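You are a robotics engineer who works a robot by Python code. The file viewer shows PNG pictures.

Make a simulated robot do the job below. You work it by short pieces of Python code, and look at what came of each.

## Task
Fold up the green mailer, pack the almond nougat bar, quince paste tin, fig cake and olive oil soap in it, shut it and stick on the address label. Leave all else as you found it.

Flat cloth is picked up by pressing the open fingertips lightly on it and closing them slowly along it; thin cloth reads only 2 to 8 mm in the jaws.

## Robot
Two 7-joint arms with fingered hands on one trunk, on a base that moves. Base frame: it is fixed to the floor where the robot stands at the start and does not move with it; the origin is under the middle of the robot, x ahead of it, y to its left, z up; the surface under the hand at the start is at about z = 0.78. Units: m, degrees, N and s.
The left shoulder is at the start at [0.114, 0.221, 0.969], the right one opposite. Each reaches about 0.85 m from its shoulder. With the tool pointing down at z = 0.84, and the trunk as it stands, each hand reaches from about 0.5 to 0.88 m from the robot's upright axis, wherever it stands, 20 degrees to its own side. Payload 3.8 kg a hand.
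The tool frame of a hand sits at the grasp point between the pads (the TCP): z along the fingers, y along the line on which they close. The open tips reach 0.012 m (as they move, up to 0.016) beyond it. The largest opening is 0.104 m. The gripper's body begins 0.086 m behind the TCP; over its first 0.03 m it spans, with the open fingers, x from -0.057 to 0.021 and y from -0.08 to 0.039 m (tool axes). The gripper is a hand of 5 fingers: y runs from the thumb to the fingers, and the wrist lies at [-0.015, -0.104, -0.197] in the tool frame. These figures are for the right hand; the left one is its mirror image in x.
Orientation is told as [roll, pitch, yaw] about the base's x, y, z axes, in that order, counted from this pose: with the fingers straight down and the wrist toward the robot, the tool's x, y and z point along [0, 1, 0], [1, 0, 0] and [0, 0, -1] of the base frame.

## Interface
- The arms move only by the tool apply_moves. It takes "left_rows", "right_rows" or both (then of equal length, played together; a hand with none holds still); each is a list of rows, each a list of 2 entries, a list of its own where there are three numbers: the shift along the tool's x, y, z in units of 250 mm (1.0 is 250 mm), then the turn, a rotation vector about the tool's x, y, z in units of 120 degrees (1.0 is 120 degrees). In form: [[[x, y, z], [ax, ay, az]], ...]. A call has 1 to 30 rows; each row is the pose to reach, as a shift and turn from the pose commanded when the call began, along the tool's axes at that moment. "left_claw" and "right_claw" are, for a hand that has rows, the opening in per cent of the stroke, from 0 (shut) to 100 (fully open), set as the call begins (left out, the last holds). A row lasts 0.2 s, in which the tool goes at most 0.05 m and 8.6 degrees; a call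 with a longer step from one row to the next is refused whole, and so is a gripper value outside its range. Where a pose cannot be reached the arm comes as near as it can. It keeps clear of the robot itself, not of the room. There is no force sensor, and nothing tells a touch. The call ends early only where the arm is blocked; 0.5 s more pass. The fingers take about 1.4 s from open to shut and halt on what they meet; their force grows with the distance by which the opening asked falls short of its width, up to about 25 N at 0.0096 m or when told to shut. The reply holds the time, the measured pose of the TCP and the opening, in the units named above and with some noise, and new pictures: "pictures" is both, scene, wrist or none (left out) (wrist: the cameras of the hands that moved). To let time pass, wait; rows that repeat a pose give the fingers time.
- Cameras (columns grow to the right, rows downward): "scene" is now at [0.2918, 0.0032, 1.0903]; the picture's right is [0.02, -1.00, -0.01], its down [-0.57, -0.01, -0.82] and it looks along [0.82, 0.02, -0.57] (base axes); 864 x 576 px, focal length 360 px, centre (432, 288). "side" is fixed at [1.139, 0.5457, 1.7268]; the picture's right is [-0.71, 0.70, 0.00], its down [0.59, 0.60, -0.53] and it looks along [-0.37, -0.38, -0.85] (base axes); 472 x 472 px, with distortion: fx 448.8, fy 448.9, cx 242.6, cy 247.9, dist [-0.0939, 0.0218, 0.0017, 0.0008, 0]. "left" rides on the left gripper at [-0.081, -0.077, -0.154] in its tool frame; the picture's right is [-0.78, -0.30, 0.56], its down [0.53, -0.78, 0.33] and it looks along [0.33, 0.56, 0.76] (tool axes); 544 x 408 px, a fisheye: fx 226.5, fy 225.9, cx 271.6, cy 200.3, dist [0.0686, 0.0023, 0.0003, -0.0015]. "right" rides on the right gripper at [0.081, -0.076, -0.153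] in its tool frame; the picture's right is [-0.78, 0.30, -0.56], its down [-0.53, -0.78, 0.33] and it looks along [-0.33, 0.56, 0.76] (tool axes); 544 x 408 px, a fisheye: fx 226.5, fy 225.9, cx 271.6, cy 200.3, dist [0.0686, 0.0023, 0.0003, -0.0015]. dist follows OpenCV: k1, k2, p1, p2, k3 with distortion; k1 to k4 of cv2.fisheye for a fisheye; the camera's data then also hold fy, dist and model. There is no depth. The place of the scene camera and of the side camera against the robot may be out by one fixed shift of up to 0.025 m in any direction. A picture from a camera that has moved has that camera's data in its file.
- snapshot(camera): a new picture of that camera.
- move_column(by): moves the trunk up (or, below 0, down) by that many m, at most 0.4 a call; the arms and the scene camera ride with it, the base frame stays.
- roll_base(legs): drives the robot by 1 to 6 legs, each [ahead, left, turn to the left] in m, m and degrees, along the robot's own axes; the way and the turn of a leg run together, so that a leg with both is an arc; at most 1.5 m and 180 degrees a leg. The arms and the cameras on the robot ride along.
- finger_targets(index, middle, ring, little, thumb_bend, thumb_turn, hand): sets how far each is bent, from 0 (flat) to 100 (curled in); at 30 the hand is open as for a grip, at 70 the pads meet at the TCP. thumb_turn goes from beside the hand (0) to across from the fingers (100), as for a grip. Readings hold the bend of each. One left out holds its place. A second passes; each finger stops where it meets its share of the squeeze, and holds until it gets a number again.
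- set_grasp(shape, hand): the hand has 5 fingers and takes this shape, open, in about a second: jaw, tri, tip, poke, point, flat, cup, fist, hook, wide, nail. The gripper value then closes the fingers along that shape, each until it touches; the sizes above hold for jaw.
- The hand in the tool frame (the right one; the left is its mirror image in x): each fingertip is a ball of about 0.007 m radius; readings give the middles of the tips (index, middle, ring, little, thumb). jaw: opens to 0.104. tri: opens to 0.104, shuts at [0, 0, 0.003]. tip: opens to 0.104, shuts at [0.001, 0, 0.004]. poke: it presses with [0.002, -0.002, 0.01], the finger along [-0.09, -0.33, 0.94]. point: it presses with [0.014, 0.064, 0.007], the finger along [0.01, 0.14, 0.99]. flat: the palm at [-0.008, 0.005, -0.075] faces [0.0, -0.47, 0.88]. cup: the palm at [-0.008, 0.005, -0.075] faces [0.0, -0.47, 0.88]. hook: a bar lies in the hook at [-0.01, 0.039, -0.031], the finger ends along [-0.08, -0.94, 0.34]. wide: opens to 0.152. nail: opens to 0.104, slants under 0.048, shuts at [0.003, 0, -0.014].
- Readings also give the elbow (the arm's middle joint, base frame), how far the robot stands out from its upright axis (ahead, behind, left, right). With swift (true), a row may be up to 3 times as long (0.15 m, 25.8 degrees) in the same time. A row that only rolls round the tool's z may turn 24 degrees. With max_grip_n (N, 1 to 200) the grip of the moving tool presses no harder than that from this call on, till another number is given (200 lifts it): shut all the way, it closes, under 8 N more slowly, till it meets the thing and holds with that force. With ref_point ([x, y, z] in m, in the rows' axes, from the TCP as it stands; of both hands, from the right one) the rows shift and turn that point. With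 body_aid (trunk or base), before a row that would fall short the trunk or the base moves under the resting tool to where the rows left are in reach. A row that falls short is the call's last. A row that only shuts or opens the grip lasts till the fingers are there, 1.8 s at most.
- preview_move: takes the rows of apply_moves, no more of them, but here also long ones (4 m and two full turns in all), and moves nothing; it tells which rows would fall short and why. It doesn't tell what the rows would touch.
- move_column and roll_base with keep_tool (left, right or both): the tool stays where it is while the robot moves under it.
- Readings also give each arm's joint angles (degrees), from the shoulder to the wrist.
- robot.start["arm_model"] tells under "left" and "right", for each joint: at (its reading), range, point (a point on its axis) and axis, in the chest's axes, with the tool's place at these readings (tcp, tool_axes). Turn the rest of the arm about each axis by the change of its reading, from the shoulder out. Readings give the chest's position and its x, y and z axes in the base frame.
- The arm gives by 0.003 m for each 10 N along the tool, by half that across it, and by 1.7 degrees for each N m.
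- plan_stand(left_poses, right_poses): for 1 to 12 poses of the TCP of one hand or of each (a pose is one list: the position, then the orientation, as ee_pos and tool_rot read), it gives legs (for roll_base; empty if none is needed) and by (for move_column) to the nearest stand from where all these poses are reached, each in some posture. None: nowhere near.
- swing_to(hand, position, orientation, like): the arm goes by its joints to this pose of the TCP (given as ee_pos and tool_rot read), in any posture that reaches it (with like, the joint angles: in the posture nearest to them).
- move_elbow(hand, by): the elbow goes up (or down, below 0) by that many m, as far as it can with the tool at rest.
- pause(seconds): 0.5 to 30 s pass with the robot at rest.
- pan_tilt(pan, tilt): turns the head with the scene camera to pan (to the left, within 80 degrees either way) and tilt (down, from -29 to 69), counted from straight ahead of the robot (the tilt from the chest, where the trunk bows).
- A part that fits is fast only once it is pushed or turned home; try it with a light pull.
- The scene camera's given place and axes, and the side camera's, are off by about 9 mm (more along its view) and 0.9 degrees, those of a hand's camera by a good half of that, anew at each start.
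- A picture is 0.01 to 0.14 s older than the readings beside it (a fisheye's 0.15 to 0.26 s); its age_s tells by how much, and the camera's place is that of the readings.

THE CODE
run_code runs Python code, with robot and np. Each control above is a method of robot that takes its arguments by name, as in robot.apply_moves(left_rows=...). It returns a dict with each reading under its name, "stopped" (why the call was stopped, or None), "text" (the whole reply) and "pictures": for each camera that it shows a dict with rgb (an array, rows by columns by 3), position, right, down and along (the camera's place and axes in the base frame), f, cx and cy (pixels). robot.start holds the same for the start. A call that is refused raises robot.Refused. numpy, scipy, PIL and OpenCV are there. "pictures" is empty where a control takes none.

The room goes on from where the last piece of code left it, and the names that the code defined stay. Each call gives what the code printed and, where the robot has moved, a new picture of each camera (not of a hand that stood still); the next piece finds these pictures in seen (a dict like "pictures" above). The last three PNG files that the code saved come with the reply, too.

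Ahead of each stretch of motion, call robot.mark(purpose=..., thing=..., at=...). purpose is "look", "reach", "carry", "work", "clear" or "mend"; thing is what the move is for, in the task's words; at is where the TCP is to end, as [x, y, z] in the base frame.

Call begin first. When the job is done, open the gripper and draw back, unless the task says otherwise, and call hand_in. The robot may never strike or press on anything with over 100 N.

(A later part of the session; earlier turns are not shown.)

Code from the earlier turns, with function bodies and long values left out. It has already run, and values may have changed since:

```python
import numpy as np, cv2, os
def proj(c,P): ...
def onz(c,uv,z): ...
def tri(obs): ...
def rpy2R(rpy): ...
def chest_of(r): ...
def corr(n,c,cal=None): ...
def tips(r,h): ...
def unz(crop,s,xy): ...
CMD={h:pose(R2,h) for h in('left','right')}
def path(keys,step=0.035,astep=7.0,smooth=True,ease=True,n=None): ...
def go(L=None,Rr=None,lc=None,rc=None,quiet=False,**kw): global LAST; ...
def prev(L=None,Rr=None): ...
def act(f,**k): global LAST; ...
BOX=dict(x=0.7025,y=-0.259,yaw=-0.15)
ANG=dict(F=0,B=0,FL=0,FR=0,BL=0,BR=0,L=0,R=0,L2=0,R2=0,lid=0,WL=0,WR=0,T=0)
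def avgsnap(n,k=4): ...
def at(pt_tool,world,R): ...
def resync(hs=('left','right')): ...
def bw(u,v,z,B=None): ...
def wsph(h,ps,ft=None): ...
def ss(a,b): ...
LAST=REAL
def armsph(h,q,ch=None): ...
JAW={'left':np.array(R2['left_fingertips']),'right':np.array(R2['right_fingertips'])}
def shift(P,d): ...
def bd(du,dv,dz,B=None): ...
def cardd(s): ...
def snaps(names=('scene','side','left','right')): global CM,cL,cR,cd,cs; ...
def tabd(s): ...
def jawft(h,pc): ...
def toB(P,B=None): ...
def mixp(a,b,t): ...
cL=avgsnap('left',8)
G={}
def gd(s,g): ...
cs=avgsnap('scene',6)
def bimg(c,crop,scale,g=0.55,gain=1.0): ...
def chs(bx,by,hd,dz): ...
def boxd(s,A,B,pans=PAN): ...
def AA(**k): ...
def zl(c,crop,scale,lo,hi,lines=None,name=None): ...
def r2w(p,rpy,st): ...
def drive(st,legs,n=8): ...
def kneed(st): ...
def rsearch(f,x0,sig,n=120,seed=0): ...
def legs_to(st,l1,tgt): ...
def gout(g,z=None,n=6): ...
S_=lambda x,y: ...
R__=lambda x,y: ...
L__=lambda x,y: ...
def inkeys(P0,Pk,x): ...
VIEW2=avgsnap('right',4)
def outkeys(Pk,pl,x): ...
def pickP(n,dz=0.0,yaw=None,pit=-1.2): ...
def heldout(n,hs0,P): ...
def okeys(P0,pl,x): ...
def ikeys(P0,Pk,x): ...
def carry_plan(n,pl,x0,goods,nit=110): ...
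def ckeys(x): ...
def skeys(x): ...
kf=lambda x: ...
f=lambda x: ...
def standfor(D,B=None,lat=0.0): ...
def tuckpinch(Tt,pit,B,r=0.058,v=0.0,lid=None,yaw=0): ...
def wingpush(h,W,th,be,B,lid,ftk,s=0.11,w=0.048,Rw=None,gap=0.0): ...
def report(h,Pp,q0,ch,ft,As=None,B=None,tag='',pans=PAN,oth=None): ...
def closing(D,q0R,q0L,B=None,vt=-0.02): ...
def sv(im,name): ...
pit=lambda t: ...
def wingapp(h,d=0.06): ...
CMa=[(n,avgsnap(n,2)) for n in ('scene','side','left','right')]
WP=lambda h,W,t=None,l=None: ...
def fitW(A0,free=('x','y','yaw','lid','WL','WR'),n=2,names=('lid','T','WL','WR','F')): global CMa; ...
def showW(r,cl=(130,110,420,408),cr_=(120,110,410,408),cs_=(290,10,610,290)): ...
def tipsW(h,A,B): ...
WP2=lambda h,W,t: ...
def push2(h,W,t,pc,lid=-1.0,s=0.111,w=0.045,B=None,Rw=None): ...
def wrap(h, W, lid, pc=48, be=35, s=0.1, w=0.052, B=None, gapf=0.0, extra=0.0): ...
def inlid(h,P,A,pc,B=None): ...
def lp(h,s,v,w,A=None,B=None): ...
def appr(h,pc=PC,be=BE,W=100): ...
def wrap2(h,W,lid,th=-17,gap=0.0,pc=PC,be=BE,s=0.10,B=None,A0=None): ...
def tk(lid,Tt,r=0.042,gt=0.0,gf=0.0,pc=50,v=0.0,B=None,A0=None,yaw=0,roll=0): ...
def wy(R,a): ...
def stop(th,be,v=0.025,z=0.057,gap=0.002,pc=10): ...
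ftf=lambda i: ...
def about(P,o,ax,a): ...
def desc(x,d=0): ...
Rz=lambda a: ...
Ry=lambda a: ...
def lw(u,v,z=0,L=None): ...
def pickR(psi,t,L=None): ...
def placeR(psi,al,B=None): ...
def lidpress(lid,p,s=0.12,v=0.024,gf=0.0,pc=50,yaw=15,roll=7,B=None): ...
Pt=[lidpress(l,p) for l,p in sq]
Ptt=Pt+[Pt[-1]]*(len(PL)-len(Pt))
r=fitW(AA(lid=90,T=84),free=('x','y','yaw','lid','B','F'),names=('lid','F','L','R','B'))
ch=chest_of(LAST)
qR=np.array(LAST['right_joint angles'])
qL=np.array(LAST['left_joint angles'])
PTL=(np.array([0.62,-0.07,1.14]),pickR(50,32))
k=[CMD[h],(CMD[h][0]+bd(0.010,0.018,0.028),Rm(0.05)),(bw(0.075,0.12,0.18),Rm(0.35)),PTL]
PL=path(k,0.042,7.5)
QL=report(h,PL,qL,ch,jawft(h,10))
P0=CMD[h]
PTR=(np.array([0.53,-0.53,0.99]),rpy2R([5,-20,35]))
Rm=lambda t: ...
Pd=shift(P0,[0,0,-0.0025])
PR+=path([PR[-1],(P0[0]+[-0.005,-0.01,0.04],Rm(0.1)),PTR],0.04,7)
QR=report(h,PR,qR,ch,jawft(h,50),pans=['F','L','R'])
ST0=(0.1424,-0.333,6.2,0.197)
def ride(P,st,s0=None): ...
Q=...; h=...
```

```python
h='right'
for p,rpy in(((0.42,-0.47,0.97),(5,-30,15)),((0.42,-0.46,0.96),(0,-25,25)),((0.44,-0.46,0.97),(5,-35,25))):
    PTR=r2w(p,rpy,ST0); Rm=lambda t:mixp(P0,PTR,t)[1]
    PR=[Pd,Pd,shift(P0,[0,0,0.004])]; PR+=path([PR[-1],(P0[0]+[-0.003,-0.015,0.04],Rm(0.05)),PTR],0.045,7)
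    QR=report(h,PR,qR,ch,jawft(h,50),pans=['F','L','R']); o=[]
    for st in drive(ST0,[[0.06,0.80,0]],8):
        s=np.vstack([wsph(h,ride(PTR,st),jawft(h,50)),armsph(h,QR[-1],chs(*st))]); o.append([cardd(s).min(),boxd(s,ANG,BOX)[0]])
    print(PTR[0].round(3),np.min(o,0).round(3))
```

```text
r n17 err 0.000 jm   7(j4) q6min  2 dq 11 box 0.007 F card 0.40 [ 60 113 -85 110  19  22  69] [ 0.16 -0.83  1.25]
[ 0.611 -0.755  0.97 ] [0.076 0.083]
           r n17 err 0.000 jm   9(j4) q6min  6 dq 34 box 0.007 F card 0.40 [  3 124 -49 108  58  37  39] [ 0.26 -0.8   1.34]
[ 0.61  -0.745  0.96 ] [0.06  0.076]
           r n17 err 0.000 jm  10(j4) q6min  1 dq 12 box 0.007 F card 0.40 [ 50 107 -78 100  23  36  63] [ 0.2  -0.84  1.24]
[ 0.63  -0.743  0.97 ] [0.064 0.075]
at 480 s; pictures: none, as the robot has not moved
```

```python
for st in((0.10,0.42,6.2,0.197),(0.10,0.42,0,0.197),(0.10,0.45,-6,0.197),(0.10,0.38,0,0.197)):
  for psi,t in((50,22),):
    P=at([0,0,0.003],lw(-0.046,0.02),pickR(psi,t)); Ps=ride(PTL,st); zt=P[1][:,2]; zh=np.r_[zt[:2],0]/np.linalg.norm(zt[:2])
    k=[Ps,(np.array([0.60,0.68,1.0]),mixp(Ps,P,0.5)[1]),(P[0]-zh*0.08+[0,0,0.01],P[1]),P]
    Pp=path(k,0.04,7); Q=report('left',Pp,QL[-1],chs(*st),jawft('left',25),tag=str(st[:3]))
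    s=np.vstack([wsph('left',P,jawft('left',25)),armsph('left',Q[-1],chs(*st))]); print('    tab %.3f disp %.3f card %.3f'%(tabd(s).min(),gd(s,G['disp']).min(),cardd(s).min()),Ps[0].round(2))
h='right'
for p,rpy in(((0.40,-0.37,0.97),(5,-20,45)),((0.42,-0.37,0.97),(5,-20,30)),((0.44,-0.33,0.97),(0,-15,40)),((0.42,-0.40,0.95),(0,-15,55))):
    PTR=r2w(p,rpy,ST0); Rm=lambda t:mixp(P0,PTR,t)[1]
    PR=[Pd,Pd,shift(P0,[0,0,0.004])]; PR+=path([PR[-1],(P0[0]+[-0.003,-0.015,0.04],Rm(0.25)),PTR],0.045,7)
    QR=report(h,PR,qR,ch,jawft(h,50),pans=['F','L','R']); o=[]
    for st in((0.10,0.42,6.2,0.197),(0.10,0.42,0,0.197),(0.10,0.45,-6,0.197),(0.10,0.38,0,0.197)):
        s=np.vstack([wsph(h,ride(PTR,st),jawft(h,50)),armsph(h,QR[-1],chs(*st))]); o.append(cardd(s).min())
    print(PTR[0].round(3),np.round(o,3))
```

```text
(0.1, 0.42, 6.2) l n13 err 0.000 jm  29(j5) q6min 32 dq  6 box 0.650 L card -0.02 [  18    7  -13   67  131  -48 -120] [0.2  0.68 0.92]
    tab 0.014 disp 0.013 card -0.015 [0.58 0.68 1.14]
(0.1, 0.42, 0) l n13 err 0.000 jm  27(j5) q6min 35 dq  6 box 0.650 L card -0.02 [  12    9   -6   74  131  -47 -119] [0.2  0.68 0.92]
    tab 0.014 disp 0.013 card -0.015 [0.6  0.63 1.14]
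(0.1, 0.45, -6) l n13 err 0.000 jm  27(j5) q6min 35 dq  7 box 0.650 L card -0.02 [   7    8   -2   80  130  -44 -120] [0.2  0.7  0.91]
    tab 0.014 disp 0.013 card -0.015 [0.62 0.61 1.14]
(0.1, 0.38, 0) l n14 err 0.000 jm  25(j5) q6min 36 dq  6 box 0.650 L card -0.02 [  13   12   -4   73  132  -50 -117] [0.2  0.66 0.92]
    tab 0.014 disp 0.013 card -0.015 [0.6  0.59 1.14]
           r n15 err 0.000 jm  14(j4) q6min 24 dq 29 box 0.007 F card 0.40 [ 81 105 -92 111 147 -43 -73] [ 0.19 -0.84  1.21]
[ 0.58  -0.658  0.97 ] [0.03  0.086 0.117 0.117]
           r n14 err 0.000 jm  10(j4) q6min 18 dq 31 box 0.007 F card 0.40 [ 78 108 -91 118 136 -27 -55] [ 0.18 -0.84  1.22]
[ 0.6   -0.655  0.97 ] [0.019 0.077 0.107 0.113]
           r n13 err 0.000 jm  14(j4) q6min 28 dq 21 box 0.007 F card 0.40 [ 75  99 -83 118 120 -31 -43] [ 0.22 -0.84  1.21]
[ 0.615 -0.614  0.97 ] [-0.007  0.032  0.064  0.066]
           r n16 err 0.000 jm  18(j4) q6min 28 dq 25 box 0.007 F card 0.40 [ 77  98 -88 100 143 -51 -80] [ 0.23 -0.84  1.2 ]
[ 0.603 -0.685  0.95 ] [0.034 0.092 0.121 0.129]
at 480 s; pictures: none, as the robot has not moved
```

```python
STS=((0.10,0.42,0,0.197),(0.10,0.44,-5,0.197),(0.11,0.42,-6,0.197))
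for st in STS:
  for psi,t in((66,22),(72,22)):
    P=at([0,0,0.003],lw(-0.046,0.02),pickR(psi,t)); Ps=ride((PTL[0],pickR(60,32)),st); zt=P[1][:,2]; zh=np.r_[zt[:2],0]/np.linalg.norm(zt[:2])
    k=[Ps,(np.array([0.64,0.64,1.0]),mixp(Ps,P,0.5)[1]),(P[0]-zh*0.07+[0,0,0.01],P[1]),P]
    Pp=path(k,0.04,7); Q=report('left',Pp,QL[-1],chs(*st),jawft('left',25),tag=str(st[:3])+str(psi))
    s=np.vstack([wsph('left',P,jawft('left',25)),armsph('left',Q[-1],chs(*st))]); print('    tab %.3f disp %.3f card %.3f'%(tabd(s).min(),gd(s,G['disp']).min(),cardd(s).min()),Ps[0].round(2))
h='right'
for p,rpy in(((0.48,-0.33,0.96),(0,-15,40)),((0.50,-0.30,0.96),(0,-15,35)),((0.48,-0.35,0.95),(0,-10,50))):
    PTR=r2w(p,rpy,ST0); Rm=lambda t:mixp(P0,PTR,t)[1]
    PR=[Pd,Pd,shift(P0,[0,0,0.004])]; PR+=path([PR[-1],(P0[0]+[0.008,-0.015,0.04],Rm(0.25)),PTR],0.045,7)
    QR=report(h,PR,qR,ch,jawft(h,50),pans=['F','L','R']); o=[]
    for st in STS:
        s=np.vstack([wsph(h,ride(PTR,st),jawft(h,50)),armsph(h,QR[-1],chs(*st))]); o.append(cardd(s).min())
    print(PTR[0].round(3),np.round(o,3))
```

```text
(0.1, 0.42, 0)66 l n11 err 0.000 jm  24(j5) q6min 48 dq 17 box 0.650 L card 0.04 [  26   16  -15   57  136  -63 -116] [0.26 0.71 0.94]
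    tab 0.014 disp 0.013 card 0.040 [0.6  0.63 1.14]
(0.1, 0.42, 0)72 l n11 err 0.000 jm  24(j5) q6min 49 dq 18 box 0.651 L card 0.06 [  32   16  -17   48  136  -71 -115] [0.29 0.71 0.96]
    tab 0.014 disp 0.014 card 0.059 [0.6  0.63 1.14]
(0.1, 0.44, -5)66 l n11 err 0.000 jm  24(j5) q6min 49 dq 18 box 0.650 L card 0.04 [  20   17  -10   64  136  -60 -115] [0.26 0.73 0.94]
    tab 0.014 disp 0.013 card 0.040 [0.62 0.61 1.14]
(0.1, 0.44, -5)72 l n11 err 0.000 jm  23(j5) q6min 49 dq 18 box 0.651 L card 0.06 [  25   18  -13   57  136  -67 -114] [0.28 0.73 0.95]
    tab 0.014 disp 0.014 card 0.059 [0.62 0.61 1.14]
(0.11, 0.42, -6)66 l n12 err 0.000 jm  22(j5) q6min 49 dq 18 box 0.650 L card 0.04 [  16   19   -7   67  136  -61 -114] [0.26 0.72 0.93]
    tab 0.014 disp 0.013 card 0.040 [0.63 0.58 1.14]
(0.11, 0.42, -6)72 l n12 err 0.000 jm  21(j5) q6min 50 dq 19 box 0.651 L card 0.06 [  21   21  -10   60  136  -68 -113] [0.28 0.72 0.94]
    tab 0.014 disp 0.014 card 0.059 [0.63 0.58 1.14]
           r n13 err 0.000 jm  21(j4) q6min 29 dq 20 box 0.007 F card 0.40 [ 74  91 -82 109 119 -32 -42] [ 0.26 -0.84  1.19]
[ 0.655 -0.609  0.96 ] [0.019 0.045 0.072]
           r n12 err 0.000 jm  22(j4) q6min 29 dq 18 box 0.007 F card 0.40 [ 74  87 -81 112 100 -29 -20] [ 0.28 -0.83  1.19]
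[ 0.672 -0.577  0.96 ] [-0.002  0.016  0.044]
           r n14 err 0.000 jm  25(j4) q6min 35 dq 19 box 0.007 F card 0.40 [ 74  87 -79 100 125 -45 -55] [ 0.28 -0.83  1.19]
[ 0.657 -0.629  0.95 ] [0.031 0.057 0.083]
at 480 s; pictures: none, as the robot has not moved
```

```python
h='left'; PTL=(np.array([0.62,-0.07,1.15]),pickR(54,30)); Rm=lambda t:mixp(CMD['left'],PTL,t)[1]
PL=path([CMD[h],(CMD[h][0]+bd(0.010,0.018,0.028),Rm(0.05)),(bw(0.075,0.12,0.18),Rm(0.35)),PTL],0.042,7.5)
QL=report(h,PL,qL,ch,jawft(h,10))
h='right'; PTR=r2w((0.48,-0.35,0.96),(0,-10,50),ST0); Rm=lambda t:mixp(P0,PTR,t)[1]
PR=path([Pd,(P0[0]+[0.0,-0.001,0.012],Rm(0.03)),(P0[0]+[0.008,-0.015,0.045],Rm(0.25)),PTR],0.045,7,n=len(PL))
QR=report(h,PR,qR,ch,jawft(h,50),pans=['F','L','R']); print(len(PL),len(PR))
robot.mark(purpose='work',thing='lid of the green mailer (press shut)',at=[float(x) for x in Pd[0]])
go(None,[Pd]); print(toB(tips(LAST,'right')).round(4)[:2])
robot.mark(purpose='clear',thing='green mailer',at=[float(x) for x in PR[-1][0]])
go(PL,PR,lc=25)
r=fitW(AA(lid=90,T=84),free=('x','y','yaw','lid','F'),names=('lid','F','L','R','B'))
sv(zl(CMa[0][1],(350,150,550,300),5.5,10,170),'a.png'); sv(zl(CMa[1][1],(85,85,215,205),8,10,190),'b.png')
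uv=proj(corr('right',CMa[3][1]),bw(0,0,0.05)); u,v=np.ravel(uv).astype(int); print(u,v); sv(zl(CMa[3][1],(max(0,u-90),max(0,v-90),u+90,v+90),6,10,170),'c.png')
```

```text
l n12 err 0.000 jm  28(j5) q6min 27 dq 12 box 0.020 lid card 0.10 [ 11  58   5 113 136 -38 -64] [0.17 0.14 1.05]
           r n12 err 0.000 jm  24(j4) q6min 37 dq 17 box 0.015 F card 0.41 [ 74  87 -78 100 124 -47 -54] [ 0.28 -0.83  1.19]
12 12
NOTE ["right joints allow a turn about the tool's z of: [120.0, -50.0]"]
left [ 0.7978 -0.2485  0.8423] [-44.2, 0.1, -3.9] err mm [0.2 1.7 0.2] 0.3deg w 0.0104 jaw q [ 60.  17. -59.  46.  96. -37.   4.]
right [ 0.6221 -0.2915  0.8713] [4.2, -10.0, 22.4] err mm [0.4 0.2 2.2] 0.4deg w 0.0519 jaw q [ 62.  40. -83. 115.  20. -62.  70.]
t 480.9 stopped None
[[-0.036   0.025   0.0899]
 [-0.032   0.0088  0.09  ]]
NOTE ["left joints allow a turn about the tool's z of: [150.0, -30.0]", "right joints allow a turn about the tool's z of: [190.0, -140.0]"]
left [ 0.6208 -0.073   1.148 ] [0.5, -59.9, -48.0] err mm [ 0.8 -3.  -2. ] 0.4deg w 0.0251 jaw q [ 10.  57.   5. 114. 134. -38. -62.]
right [ 0.6595 -0.6292  0.9596] [0.0, -10.3, 56.3] err mm [ 2.1 -0.1 -0.4] 0.3deg w 0.0519 jaw q [ 69.  87. -74. 100. 124. -46. -54.]
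t 484.0 stopped None
{'x': 0.6908, 'y': -0.2931, 'yaw': 7.6826, 'lid': 85.8524, 'F': 89.1623} n 699 med 0.37
201 104
at 484 s; pictures: scene, right, left, side, a.png, b.png, c.png
```

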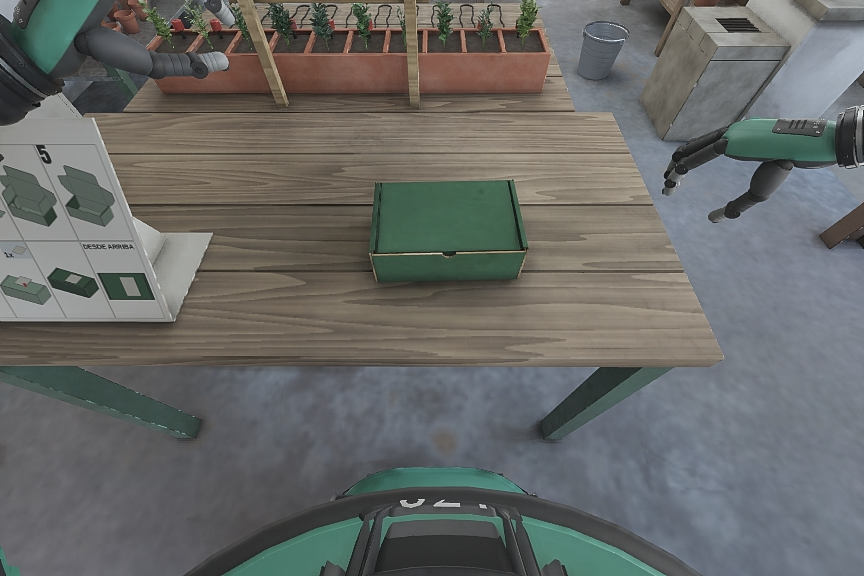

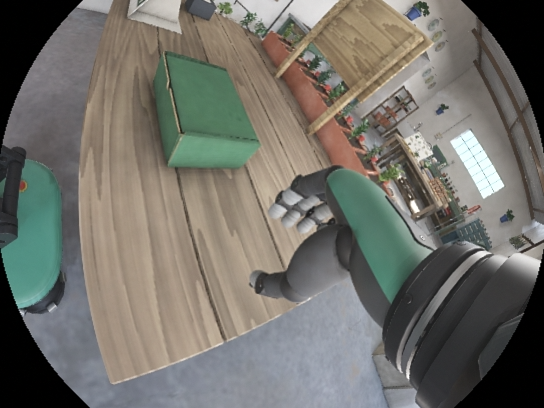

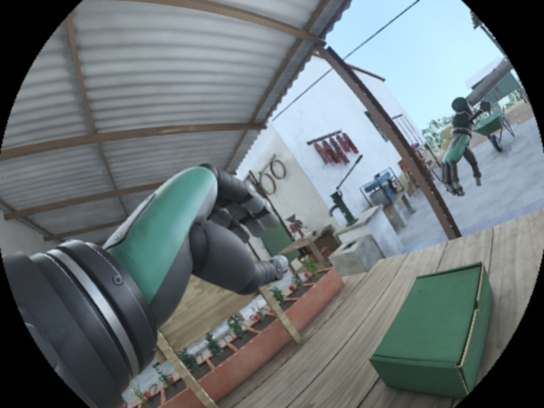

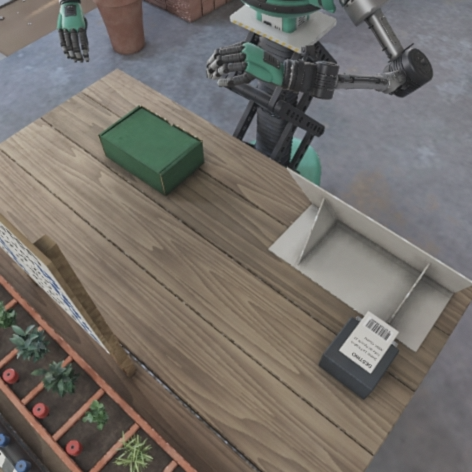

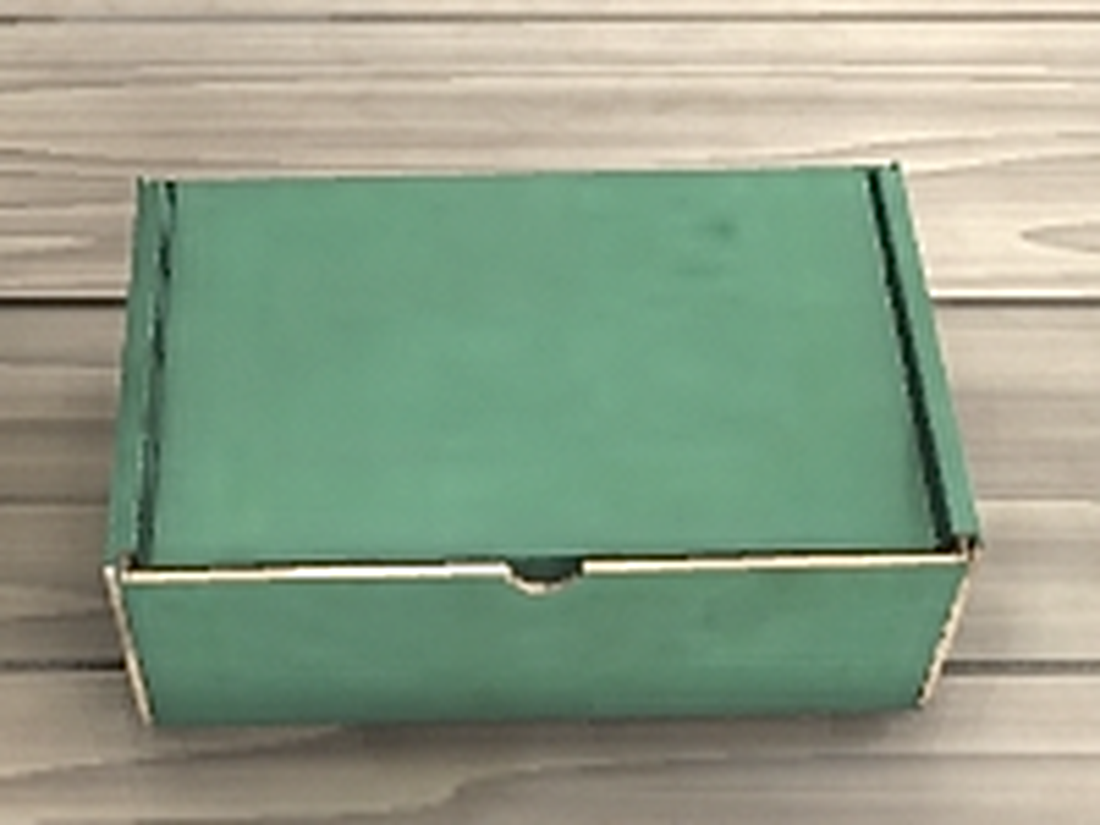

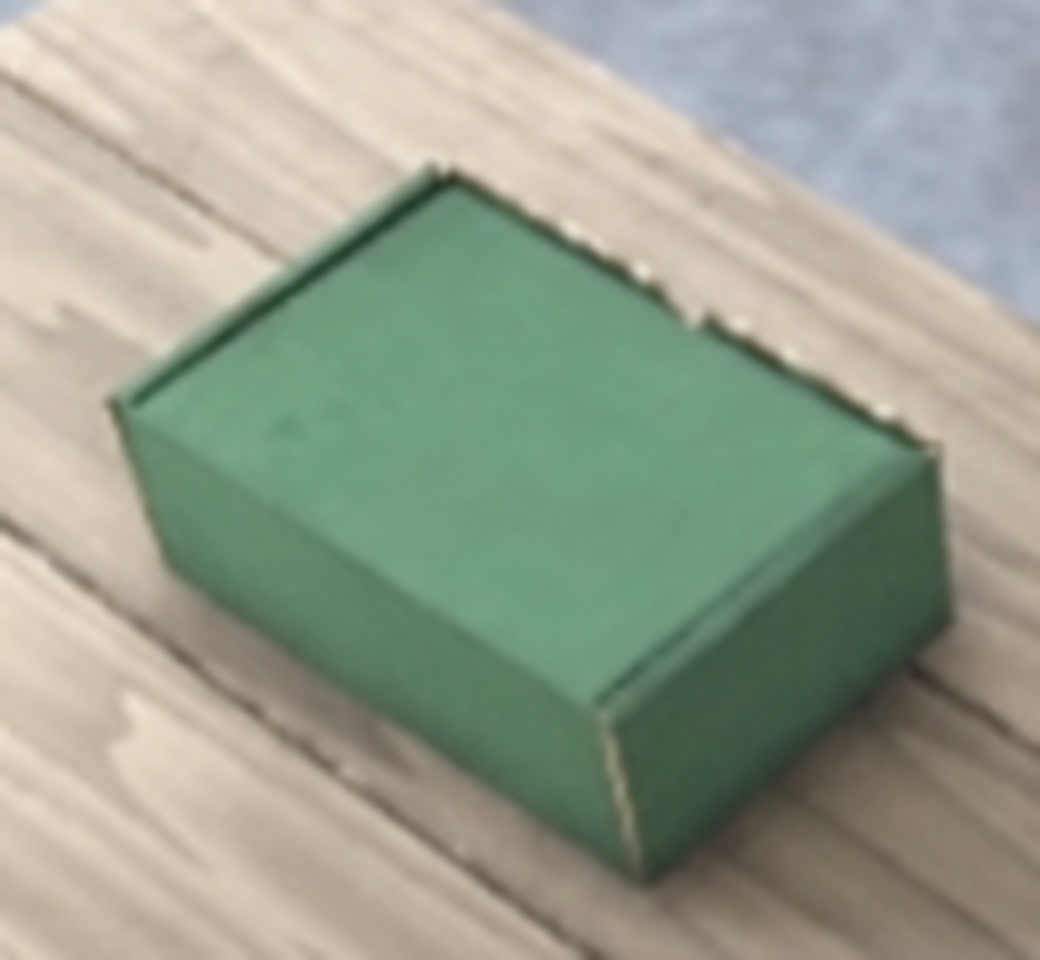

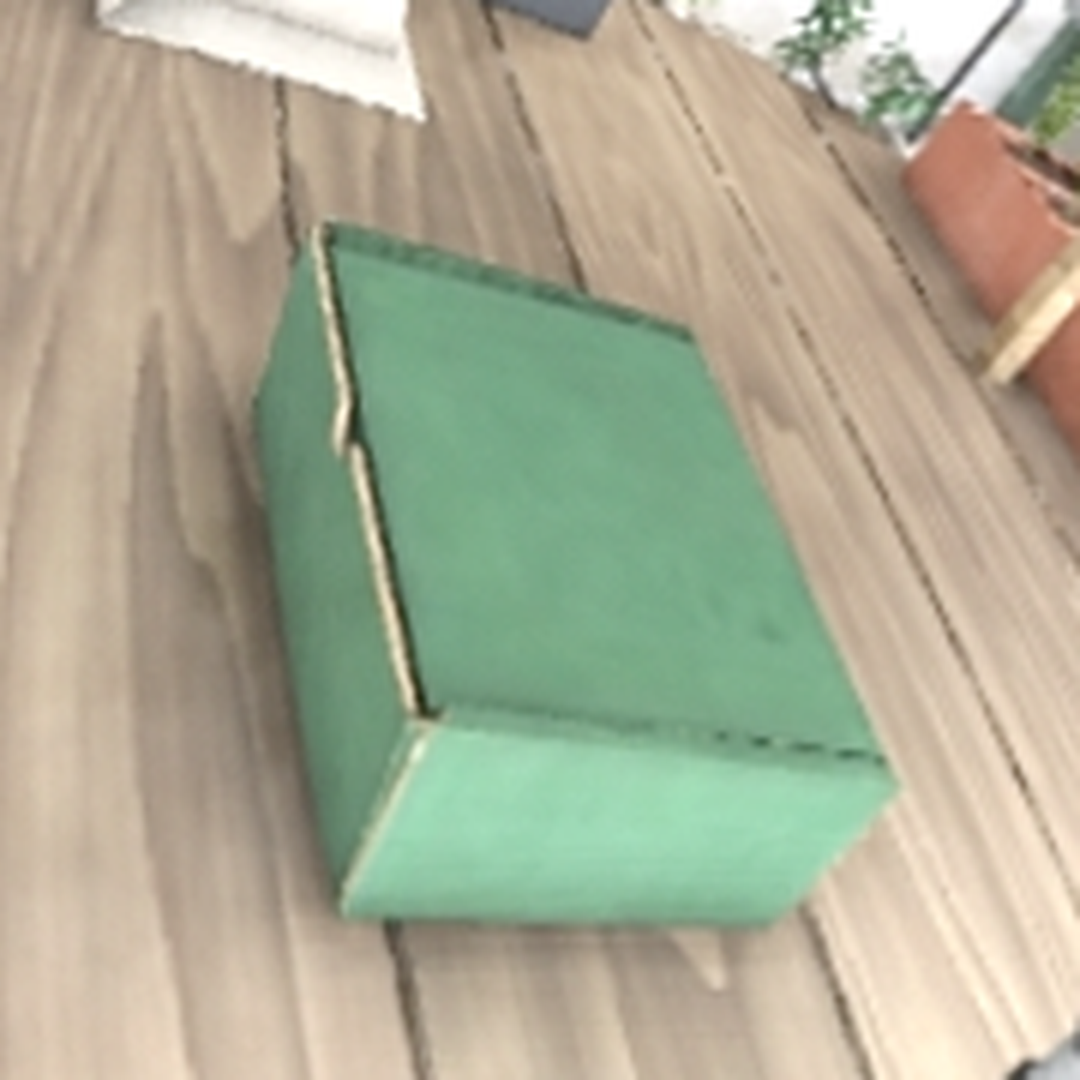

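```python
BOX.update(r[1]); ANG.update(lid=91,F=89,B=90,T=86)
STL=(0.11,0.42,-6,0.197); legs=legs_to(ST0,None,STL); print(legs)
qL=np.array(LAST['left_joint angles']); qR=np.array(LAST['right_joint angles'])
for st in drive(ST0,legs,10):
    o=[]
    for h,q in(('left',qL),('right',qR)):
        s=np.vstack([wsph(h,ride(CMD[h],st)),armsph(h,q,chs(*st))]); o+=[cardd(s).min(),boxd(s,ANG,BOX)[0]]
    print(np.round(st[:3],2),np.round(o,3),'knee %.3f'%kneed(st))
c=CMa[0][1]; cc=corr('scene',c)
for uv,z in(((190,436),0.0),((180,425),0.0),((432,467),0.3),((432,467),0.25),((345,497),0.15),((525,495),0.15)): print(uv,onz(cc,uv,z).round(3))
sv(bimg(c,(0,330,640,576),1.7,0.7),'a.png')
```

```text
[[-0.0311, 0.7545, -12.2]]
[ 0.14 -0.33  6.2 ] [0.149 0.279 0.735 0.192] knee 0.180
[ 0.13 -0.26  4.98] [0.127 0.31  0.67  0.138] knee 0.186
[ 0.12 -0.18  3.76] [0.115 0.35  0.605 0.097] knee 0.185
[ 0.12 -0.11  2.54] [0.084 0.397 0.54  0.086] knee 0.182
[ 0.11 -0.03  1.32] [0.081 0.447 0.475 0.086] knee 0.178
[0.11 0.04 0.1 ] [0.08  0.501 0.41  0.086] knee 0.173
[ 0.1   0.12 -1.12] [0.08  0.557 0.345 0.086] knee 0.166
[ 0.1   0.19 -2.34] [0.08  0.612 0.28  0.09 ] knee 0.157
[ 0.1   0.27 -3.56] [0.082 0.669 0.215 0.104] knee 0.147
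[ 0.11  0.34 -4.78] [0.086 0.726 0.151 0.147] knee 0.135
[ 0.11  0.42 -6.  ] [0.091 0.783 0.087 0.202] knee 0.122
(190, 436) [0.403 0.537 0.   ]
(180, 425) [0.434 0.589 0.   ]
(432, 467) [ 0.366 -0.302  0.3  ]
(432, 467) [ 0.371 -0.301  0.25 ]
(345, 497) [ 0.281 -0.067  0.15 ]
(525, 495) [ 0.34  -0.565  0.15 ]
at 484 s; pictures: a.png
```

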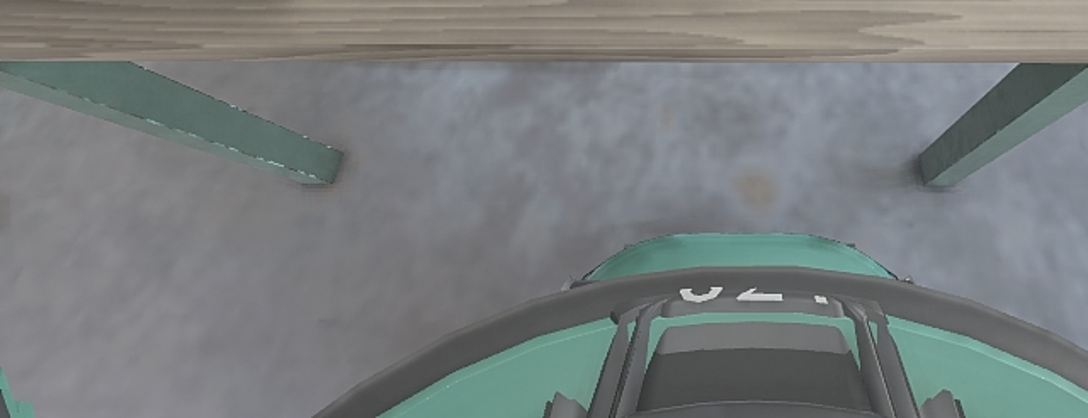

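```python
STL=(0.095,0.42,-6,0.197); legs=legs_to(ST0,None,STL); print(legs)
robot.mark(purpose='reach',thing='address label',at=[float(x) for x in ride(CMD['left'],STL)[0]])
act(robot.roll_base,legs=legs); print(LAST['text']); resync()
snaps(); sv(zl(cL,(250,150,544,408),3.6,10,230),'a.png')
```

```text
[[-0.0462, 0.7545, -12.2]]
time_s: 488.9
left_ee_pos: [0.6167, 0.5945, 1.1481]
left_tool_rot: [0.3, -59.9, -59.9]
left_grip_width: 0.0251
left_shape: jaw
left_bend: [60.0, 60.0, 60.0, 60.0, 60.0, 100.0]
left_fingertips: [[-0.0051, 0.0193, 0.0029], [0.0109, 0.0204, 0.003], [0.0274, 0.0214, 0.0013], [0.0421, 0.0232, -0.0125], [0.0, -0.0212, 0.003]]
left_joint angles: [10.7, 56.7, 5.3, 113.4, 133.9, -37.7, -62.4]
left_elbow: [0.2207, 0.8948, 1.0459]
right_ee_pos: [0.5365, 0.0415, 0.9593]
right_tool_rot: [0.0, -10.2, 44.2]
right_grip_width: 0.0519
right_shape: jaw
right_bend: [50.0, 50.0, 50.0, 50.0, 50.0, 100.0]
right_fingertips: [[0.0057, 0.0328, 0.0056], [-0.011, 0.0326, 0.0042], [-0.0287, 0.0342, -0.0002], [-0.0428, 0.0365, -0.0116], [0.0004, -0.0341, 0.0032]]
right_joint angles: [69.3, 86.5, -73.7, 99.8, 124.0, -46.6, -54.4]
right_elbow: [0.123, -0.0728, 1.1908]
trunk travel left (down, up): [-0.275, 0.181]
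robot x, y, heading: [0.0938, 0.4407, -6.1]
stands out: [0.547, 0.369, 0.541, 0.57]
chest position: [0.0921, 0.4406, 1.204]
chest axes: [[0.9908, -0.1027, -0.0878], [0.1032, 0.9947, 0.001], [0.0873, -0.0101, 0.9961]]
head pan, tilt: [0.1, 51.9]
left cmd [0.6163 0.596  1.1483] [  0.24 -59.97 -59.85] fit 0.0015 n 35 meas [0.6167, 0.5945, 1.1481] [0.3, -59.9, -59.9]
right cmd [0.5358 0.0435 0.9593] [ -0.  -10.2  44.1] fit 0.0016 n 35 meas [0.5365, 0.0415, 0.9593] [0.0, -10.2, 44.2]
at 489 s; pictures: scene, right, left, side, a.png
```

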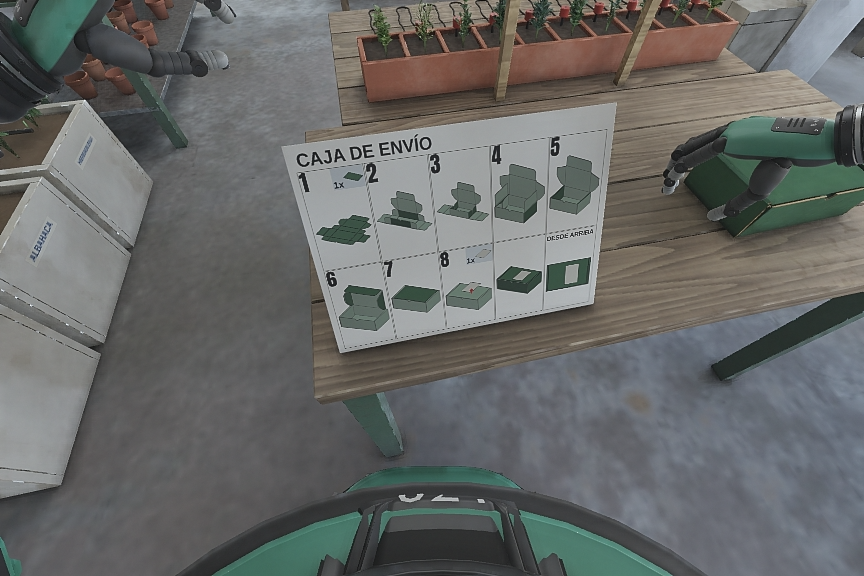

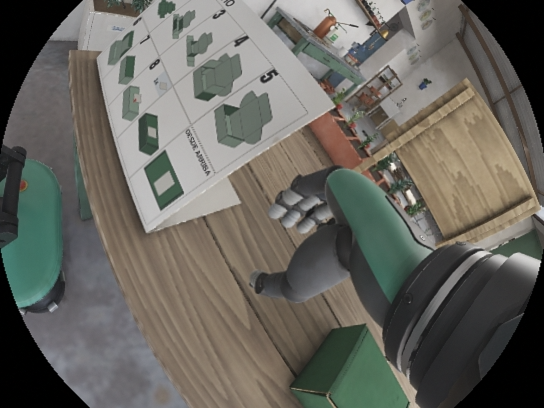

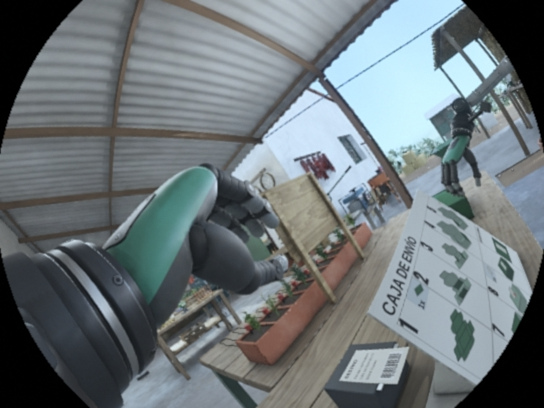

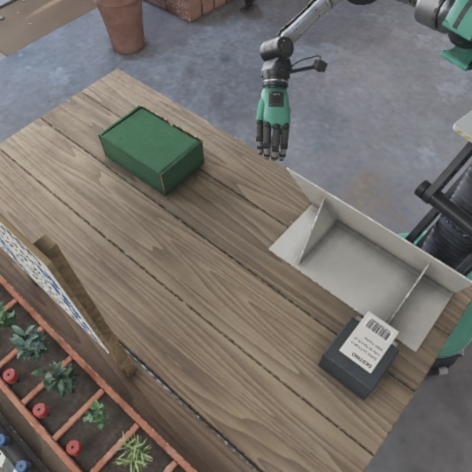

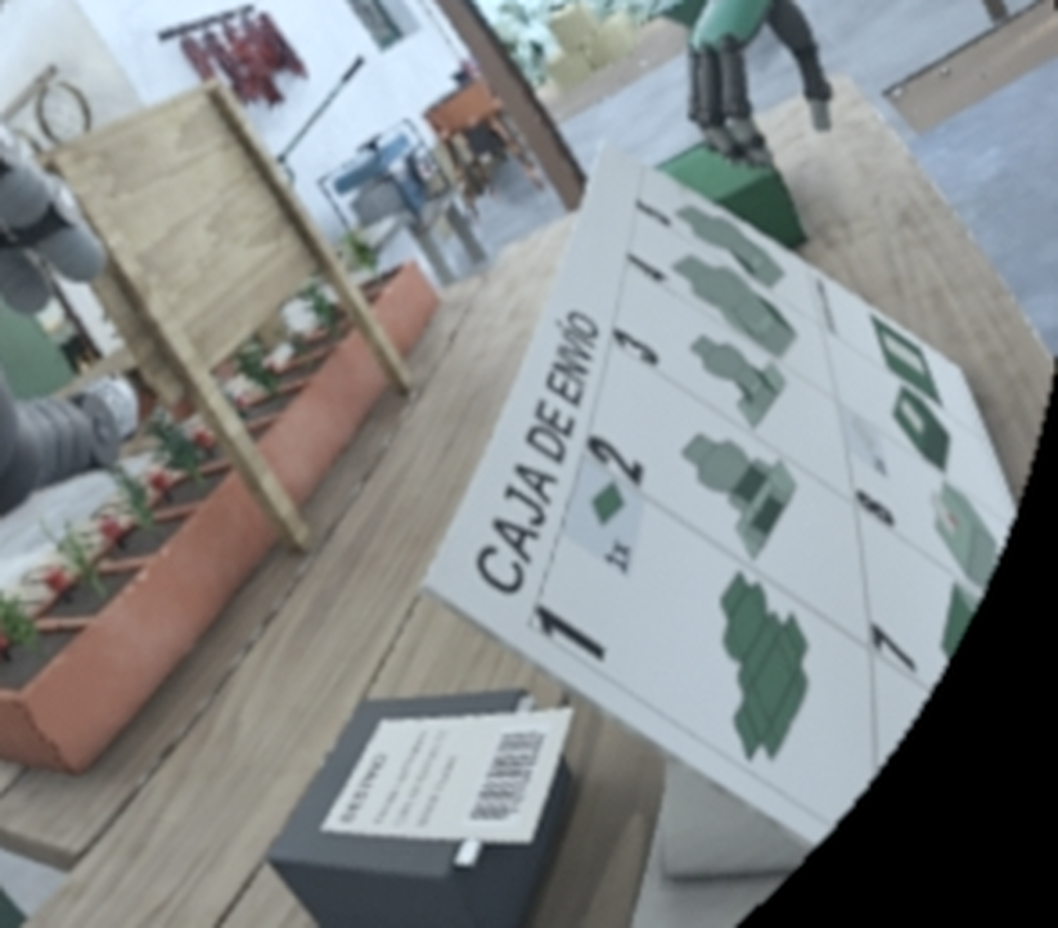

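```python
STL=(0.0938,0.4407,-6.1,0.197); ROB=STL[:2]
cL=avgsnap('left',6); cd=avgsnap('side',6); VIEW3=cL
sv(zl(cL,(315,325,425,408),10,10,230),'a.png'); sv(zl(cd,(310,295,410,405),10,10,230),'b.png'); sv(zl(VIEW2,(225,55,365,190),8,10,230),'c.png')
```

```text
at 489 s; pictures: a.png, b.png, c.png
```

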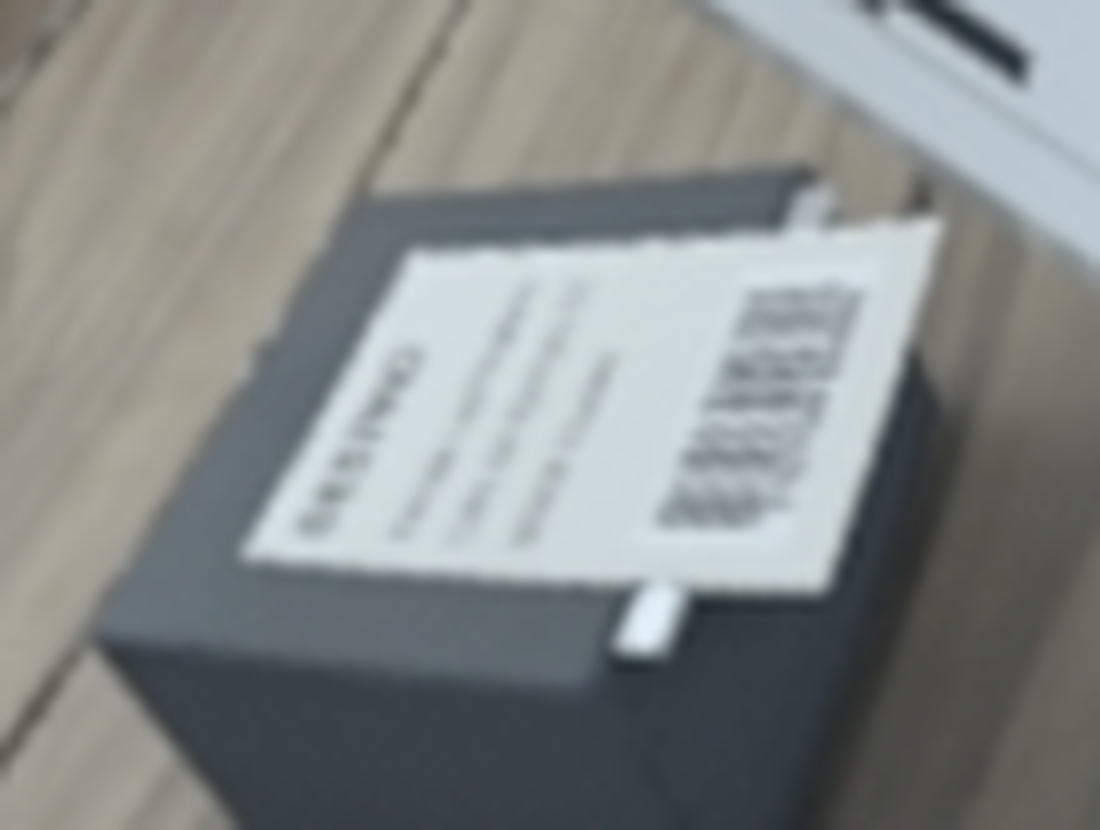

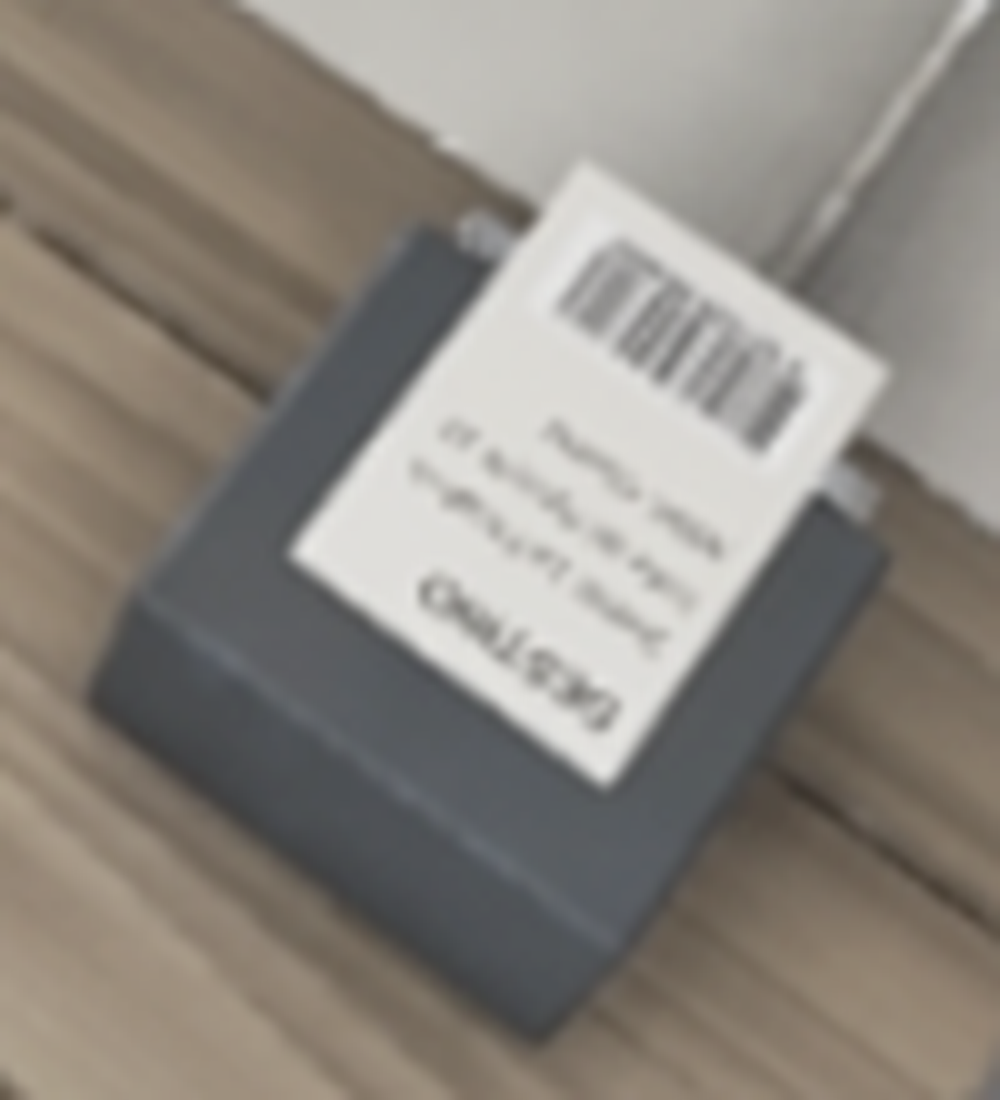

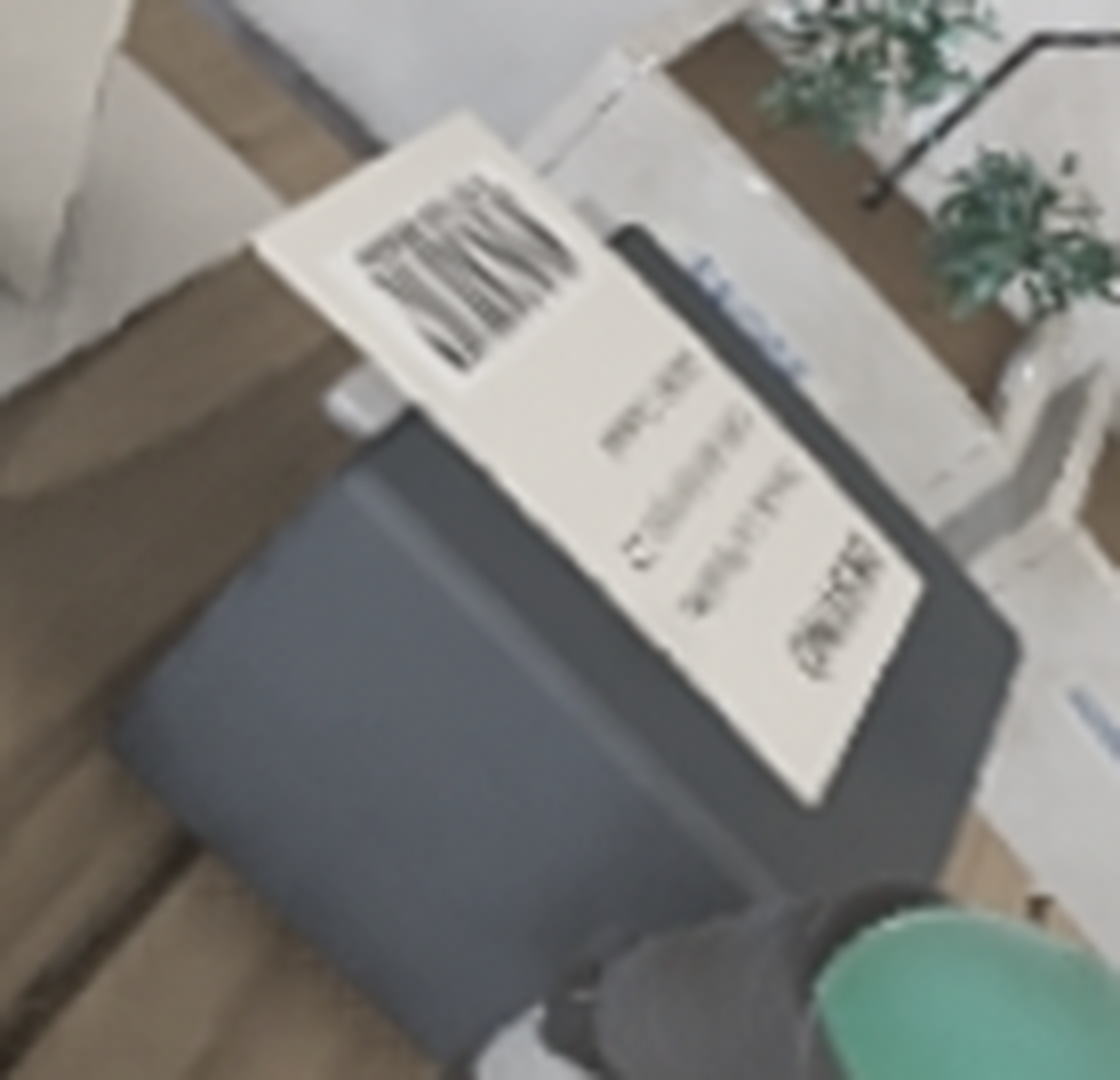

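```python
CL=corr('left',cL); CD=corr('side',cd); C2=corr('right',VIEW2); CS=corr('scene',cs)
ca,cb,cc_=(315,325,425,408),(310,295,410,405),(225,55,365,190)
pts={'NL':((830,594),(890,372),(466,110)),'NR':((946,214),(585,157),(251,240)),'FL':((236,557),(608,793),(926,586)),'FR':((410,251),(287,556),(815,808)),
 'barL':((642,650),(868,503),(588,203)),'barR':((815,190),(470,225),(340,410)),'dFL':((592,690),(890,553),(635,226))}
PT={}
for k,(a,b,c) in pts.items():
    P,e=tri([(CL,unz(ca,10,a)),(CD,unz(cb,10,b)),(C2,unz(cc_,8,c))]); P2,_=tri([(CL,unz(ca,10,a)),(CD,unz(cb,10,b))]); P3,_=tri([(C2,unz(cc_,8,c)),(CD,unz(cb,10,b))]); PT[k]=P
    print(k,P.round(4),[x.tolist() for x in e],P2.round(4),P3.round(4))
print('L',np.linalg.norm(PT['NL']-PT['FL']),np.linalg.norm(PT['NR']-PT['FR']),'W',np.linalg.norm(PT['NL']-PT['NR']),np.linalg.norm(PT['FL']-PT['FR']))
print('card TL',tri([(CL,unz((250,150,544,408),3.6,(424,585))),(CS,np.array([281.5,146.]))]))
print('card BL',onz(CS,(340,352),0.783),'table corner',onz(CS,(316,402),0.7805),onz(CS,(305,132),0.7805),'planter',onz(CS,(100,346),0),onz(CS,(152,180),0))
print(onz(CD,unz((0,0,472,472),2,(833,700)),0.783),onz(CD,unz((0,0,472,472),2,(738,942)),0.7805))
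```

```text
NL [0.6575 0.5199 0.8549] [[-0.5, -0.6], [0.1, 0.6], [-1.0, -0.5]] [0.6566 0.5195 0.8541] [0.6585 0.5189 0.8564]
NR [0.6661 0.4438 0.8563] [[-0.4, -0.2], [-0.2, 0.6], [-1.2, -1.2]] [0.665  0.4437 0.8563] [0.6668 0.4434 0.8573]
FL [0.7721 0.5331 0.8562] [[0.2, -0.3], [-0.1, 0.5], [-0.2, -0.4]] [0.7715 0.5333 0.8564] [0.7721 0.5324 0.8567]
FR [0.78   0.4564 0.8566] [[-0.0, -0.3], [0.0, 0.3], [-0.4, -0.2]] [0.7797 0.4563 0.8564] [0.78   0.4559 0.8573]
barL [0.6833 0.5338 0.8539] [[0.6, -0.5], [0.3, 0.4], [0.3, 0.2]] [0.6836 0.5338 0.854 ] [0.6831 0.5329 0.8542]
barR [0.6949 0.4359 0.8544] [[0.4, -0.2], [-0.2, 0.4], [0.3, -0.4]] [0.6948 0.4363 0.8552] [0.6945 0.4355 0.8542]
dFL [0.6894 0.5429 0.8535] [[-0.1, -0.2], [-0.1, 0.4], [-0.4, -0.5]] [0.6887 0.543  0.8537] [0.6896 0.5425 0.854 ]
L 0.11538223875369667 0.1145660113051756 W 0.07661479946023171 0.07713834220841324
card TL (array([0.5886, 0.5664, 1.0452]), [array([-0.1, -0.1]), array([0. , 0.1])])
card BL [0.4411 0.5523 0.783 ] table corner [0.3682 0.5848 0.7805] [1.0198 0.6554 0.7805] planter [0.9113 1.6762 0.    ] [1.8845 1.7729 0.    ]
[0.6235 0.57   0.783 ] [0.8945 0.6501 0.7805]
at 489 s; pictures: none, as the robot has not moved
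```

```python
LAB=dict(c=np.array([0.7189,0.4883,0.8558]),yaw=6.3,L=0.115,W=0.0768)
PSI,TL=66,21; ch=chest_of(LAST); qL=np.array(LAST['left_joint angles']); h='left'
Pk=at([0,0,0.003],lw(-0.0465,0.019),pickR(PSI,TL)); zh=np.r_[Pk[1][:2,2],0]; zh/=np.linalg.norm(zh)
Ppre=shift(Pk,-zh*0.045+[0,0,0.003])
k=[CMD[h],(np.array([0.638,0.615,1.03]),mixp(CMD[h],Pk,0.4)[1]),(Pk[0]-zh*0.075+[0,0,0.04],Pk[1]),Ppre]
PL=path(k,0.04,7); ft=jawft(h,25).copy(); ft[2:4]=JAW[h][2:4]
Q=report(h,PL+[Pk],qL,ch,ft); print(Q.round().astype(int)[::2])
for P,q in list(zip(PL+[Pk],Q))[::2]+[(Pk,Q[-1])]:
    s=np.vstack([wsph(h,P,ft),armsph(h,q,ch)]); i=tabd(s).argmin(); print(P[0].round(3),'tab %.3f %s disp %.3f card %.3f'%(tabd(s).min(),s[i].round(3),gd(s,G['disp']).min(),cardd(s).min()))
r=prev(PL+[Pk],None)
```

```text
l n10 err 0.000 jm  28(j5) q6min 41 dq  7 box 0.650 L card 0.04 [  19   15   -6   63  133  -62 -115] [0.26 0.72 0.93]
[[   9   53    6  110  134  -41  -68]
 [   8   44    4  102  135  -48  -79]
 [   7   34    3   92  136  -55  -93]
 [   8   25    0   81  136  -61 -106]
 [  14   19   -3   69  135  -64 -113]]
[0.623 0.604 1.123] tab 0.222 [0.22  0.885 1.029 0.065 9.   ] disp 0.258 card 0.070
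[0.636 0.614 1.059] tab 0.197 [0.216 0.856 0.994 0.065 9.   ] disp 0.198 card 0.053
[0.636 0.605 0.976] tab 0.142 [0.536 0.805 0.962 0.04  6.   ] disp 0.125 card 0.042
[0.631 0.573 0.904] tab 0.058 [0.533 0.771 0.879 0.04  6.   ] disp 0.065 card 0.054
[0.646 0.543 0.86 ] tab 0.013 [0.548 0.742 0.833 0.04  6.   ] disp 0.027 card 0.069
[0.669 0.505 0.857] tab 0.010 [0.571 0.703 0.83  0.04  6.   ] disp 0.013 card 0.039
every row is in reach
left fingertips at the last pose, as now bent (base frame): [[0.67, 0.493, 0.874], [0.684, 0.501, 0.874], [0.697, 0.512, 0.876], [0.704, 0.529, 0.883], [0.667, 0.509, 0.836]]
at 489 s; pictures: scene, side
```

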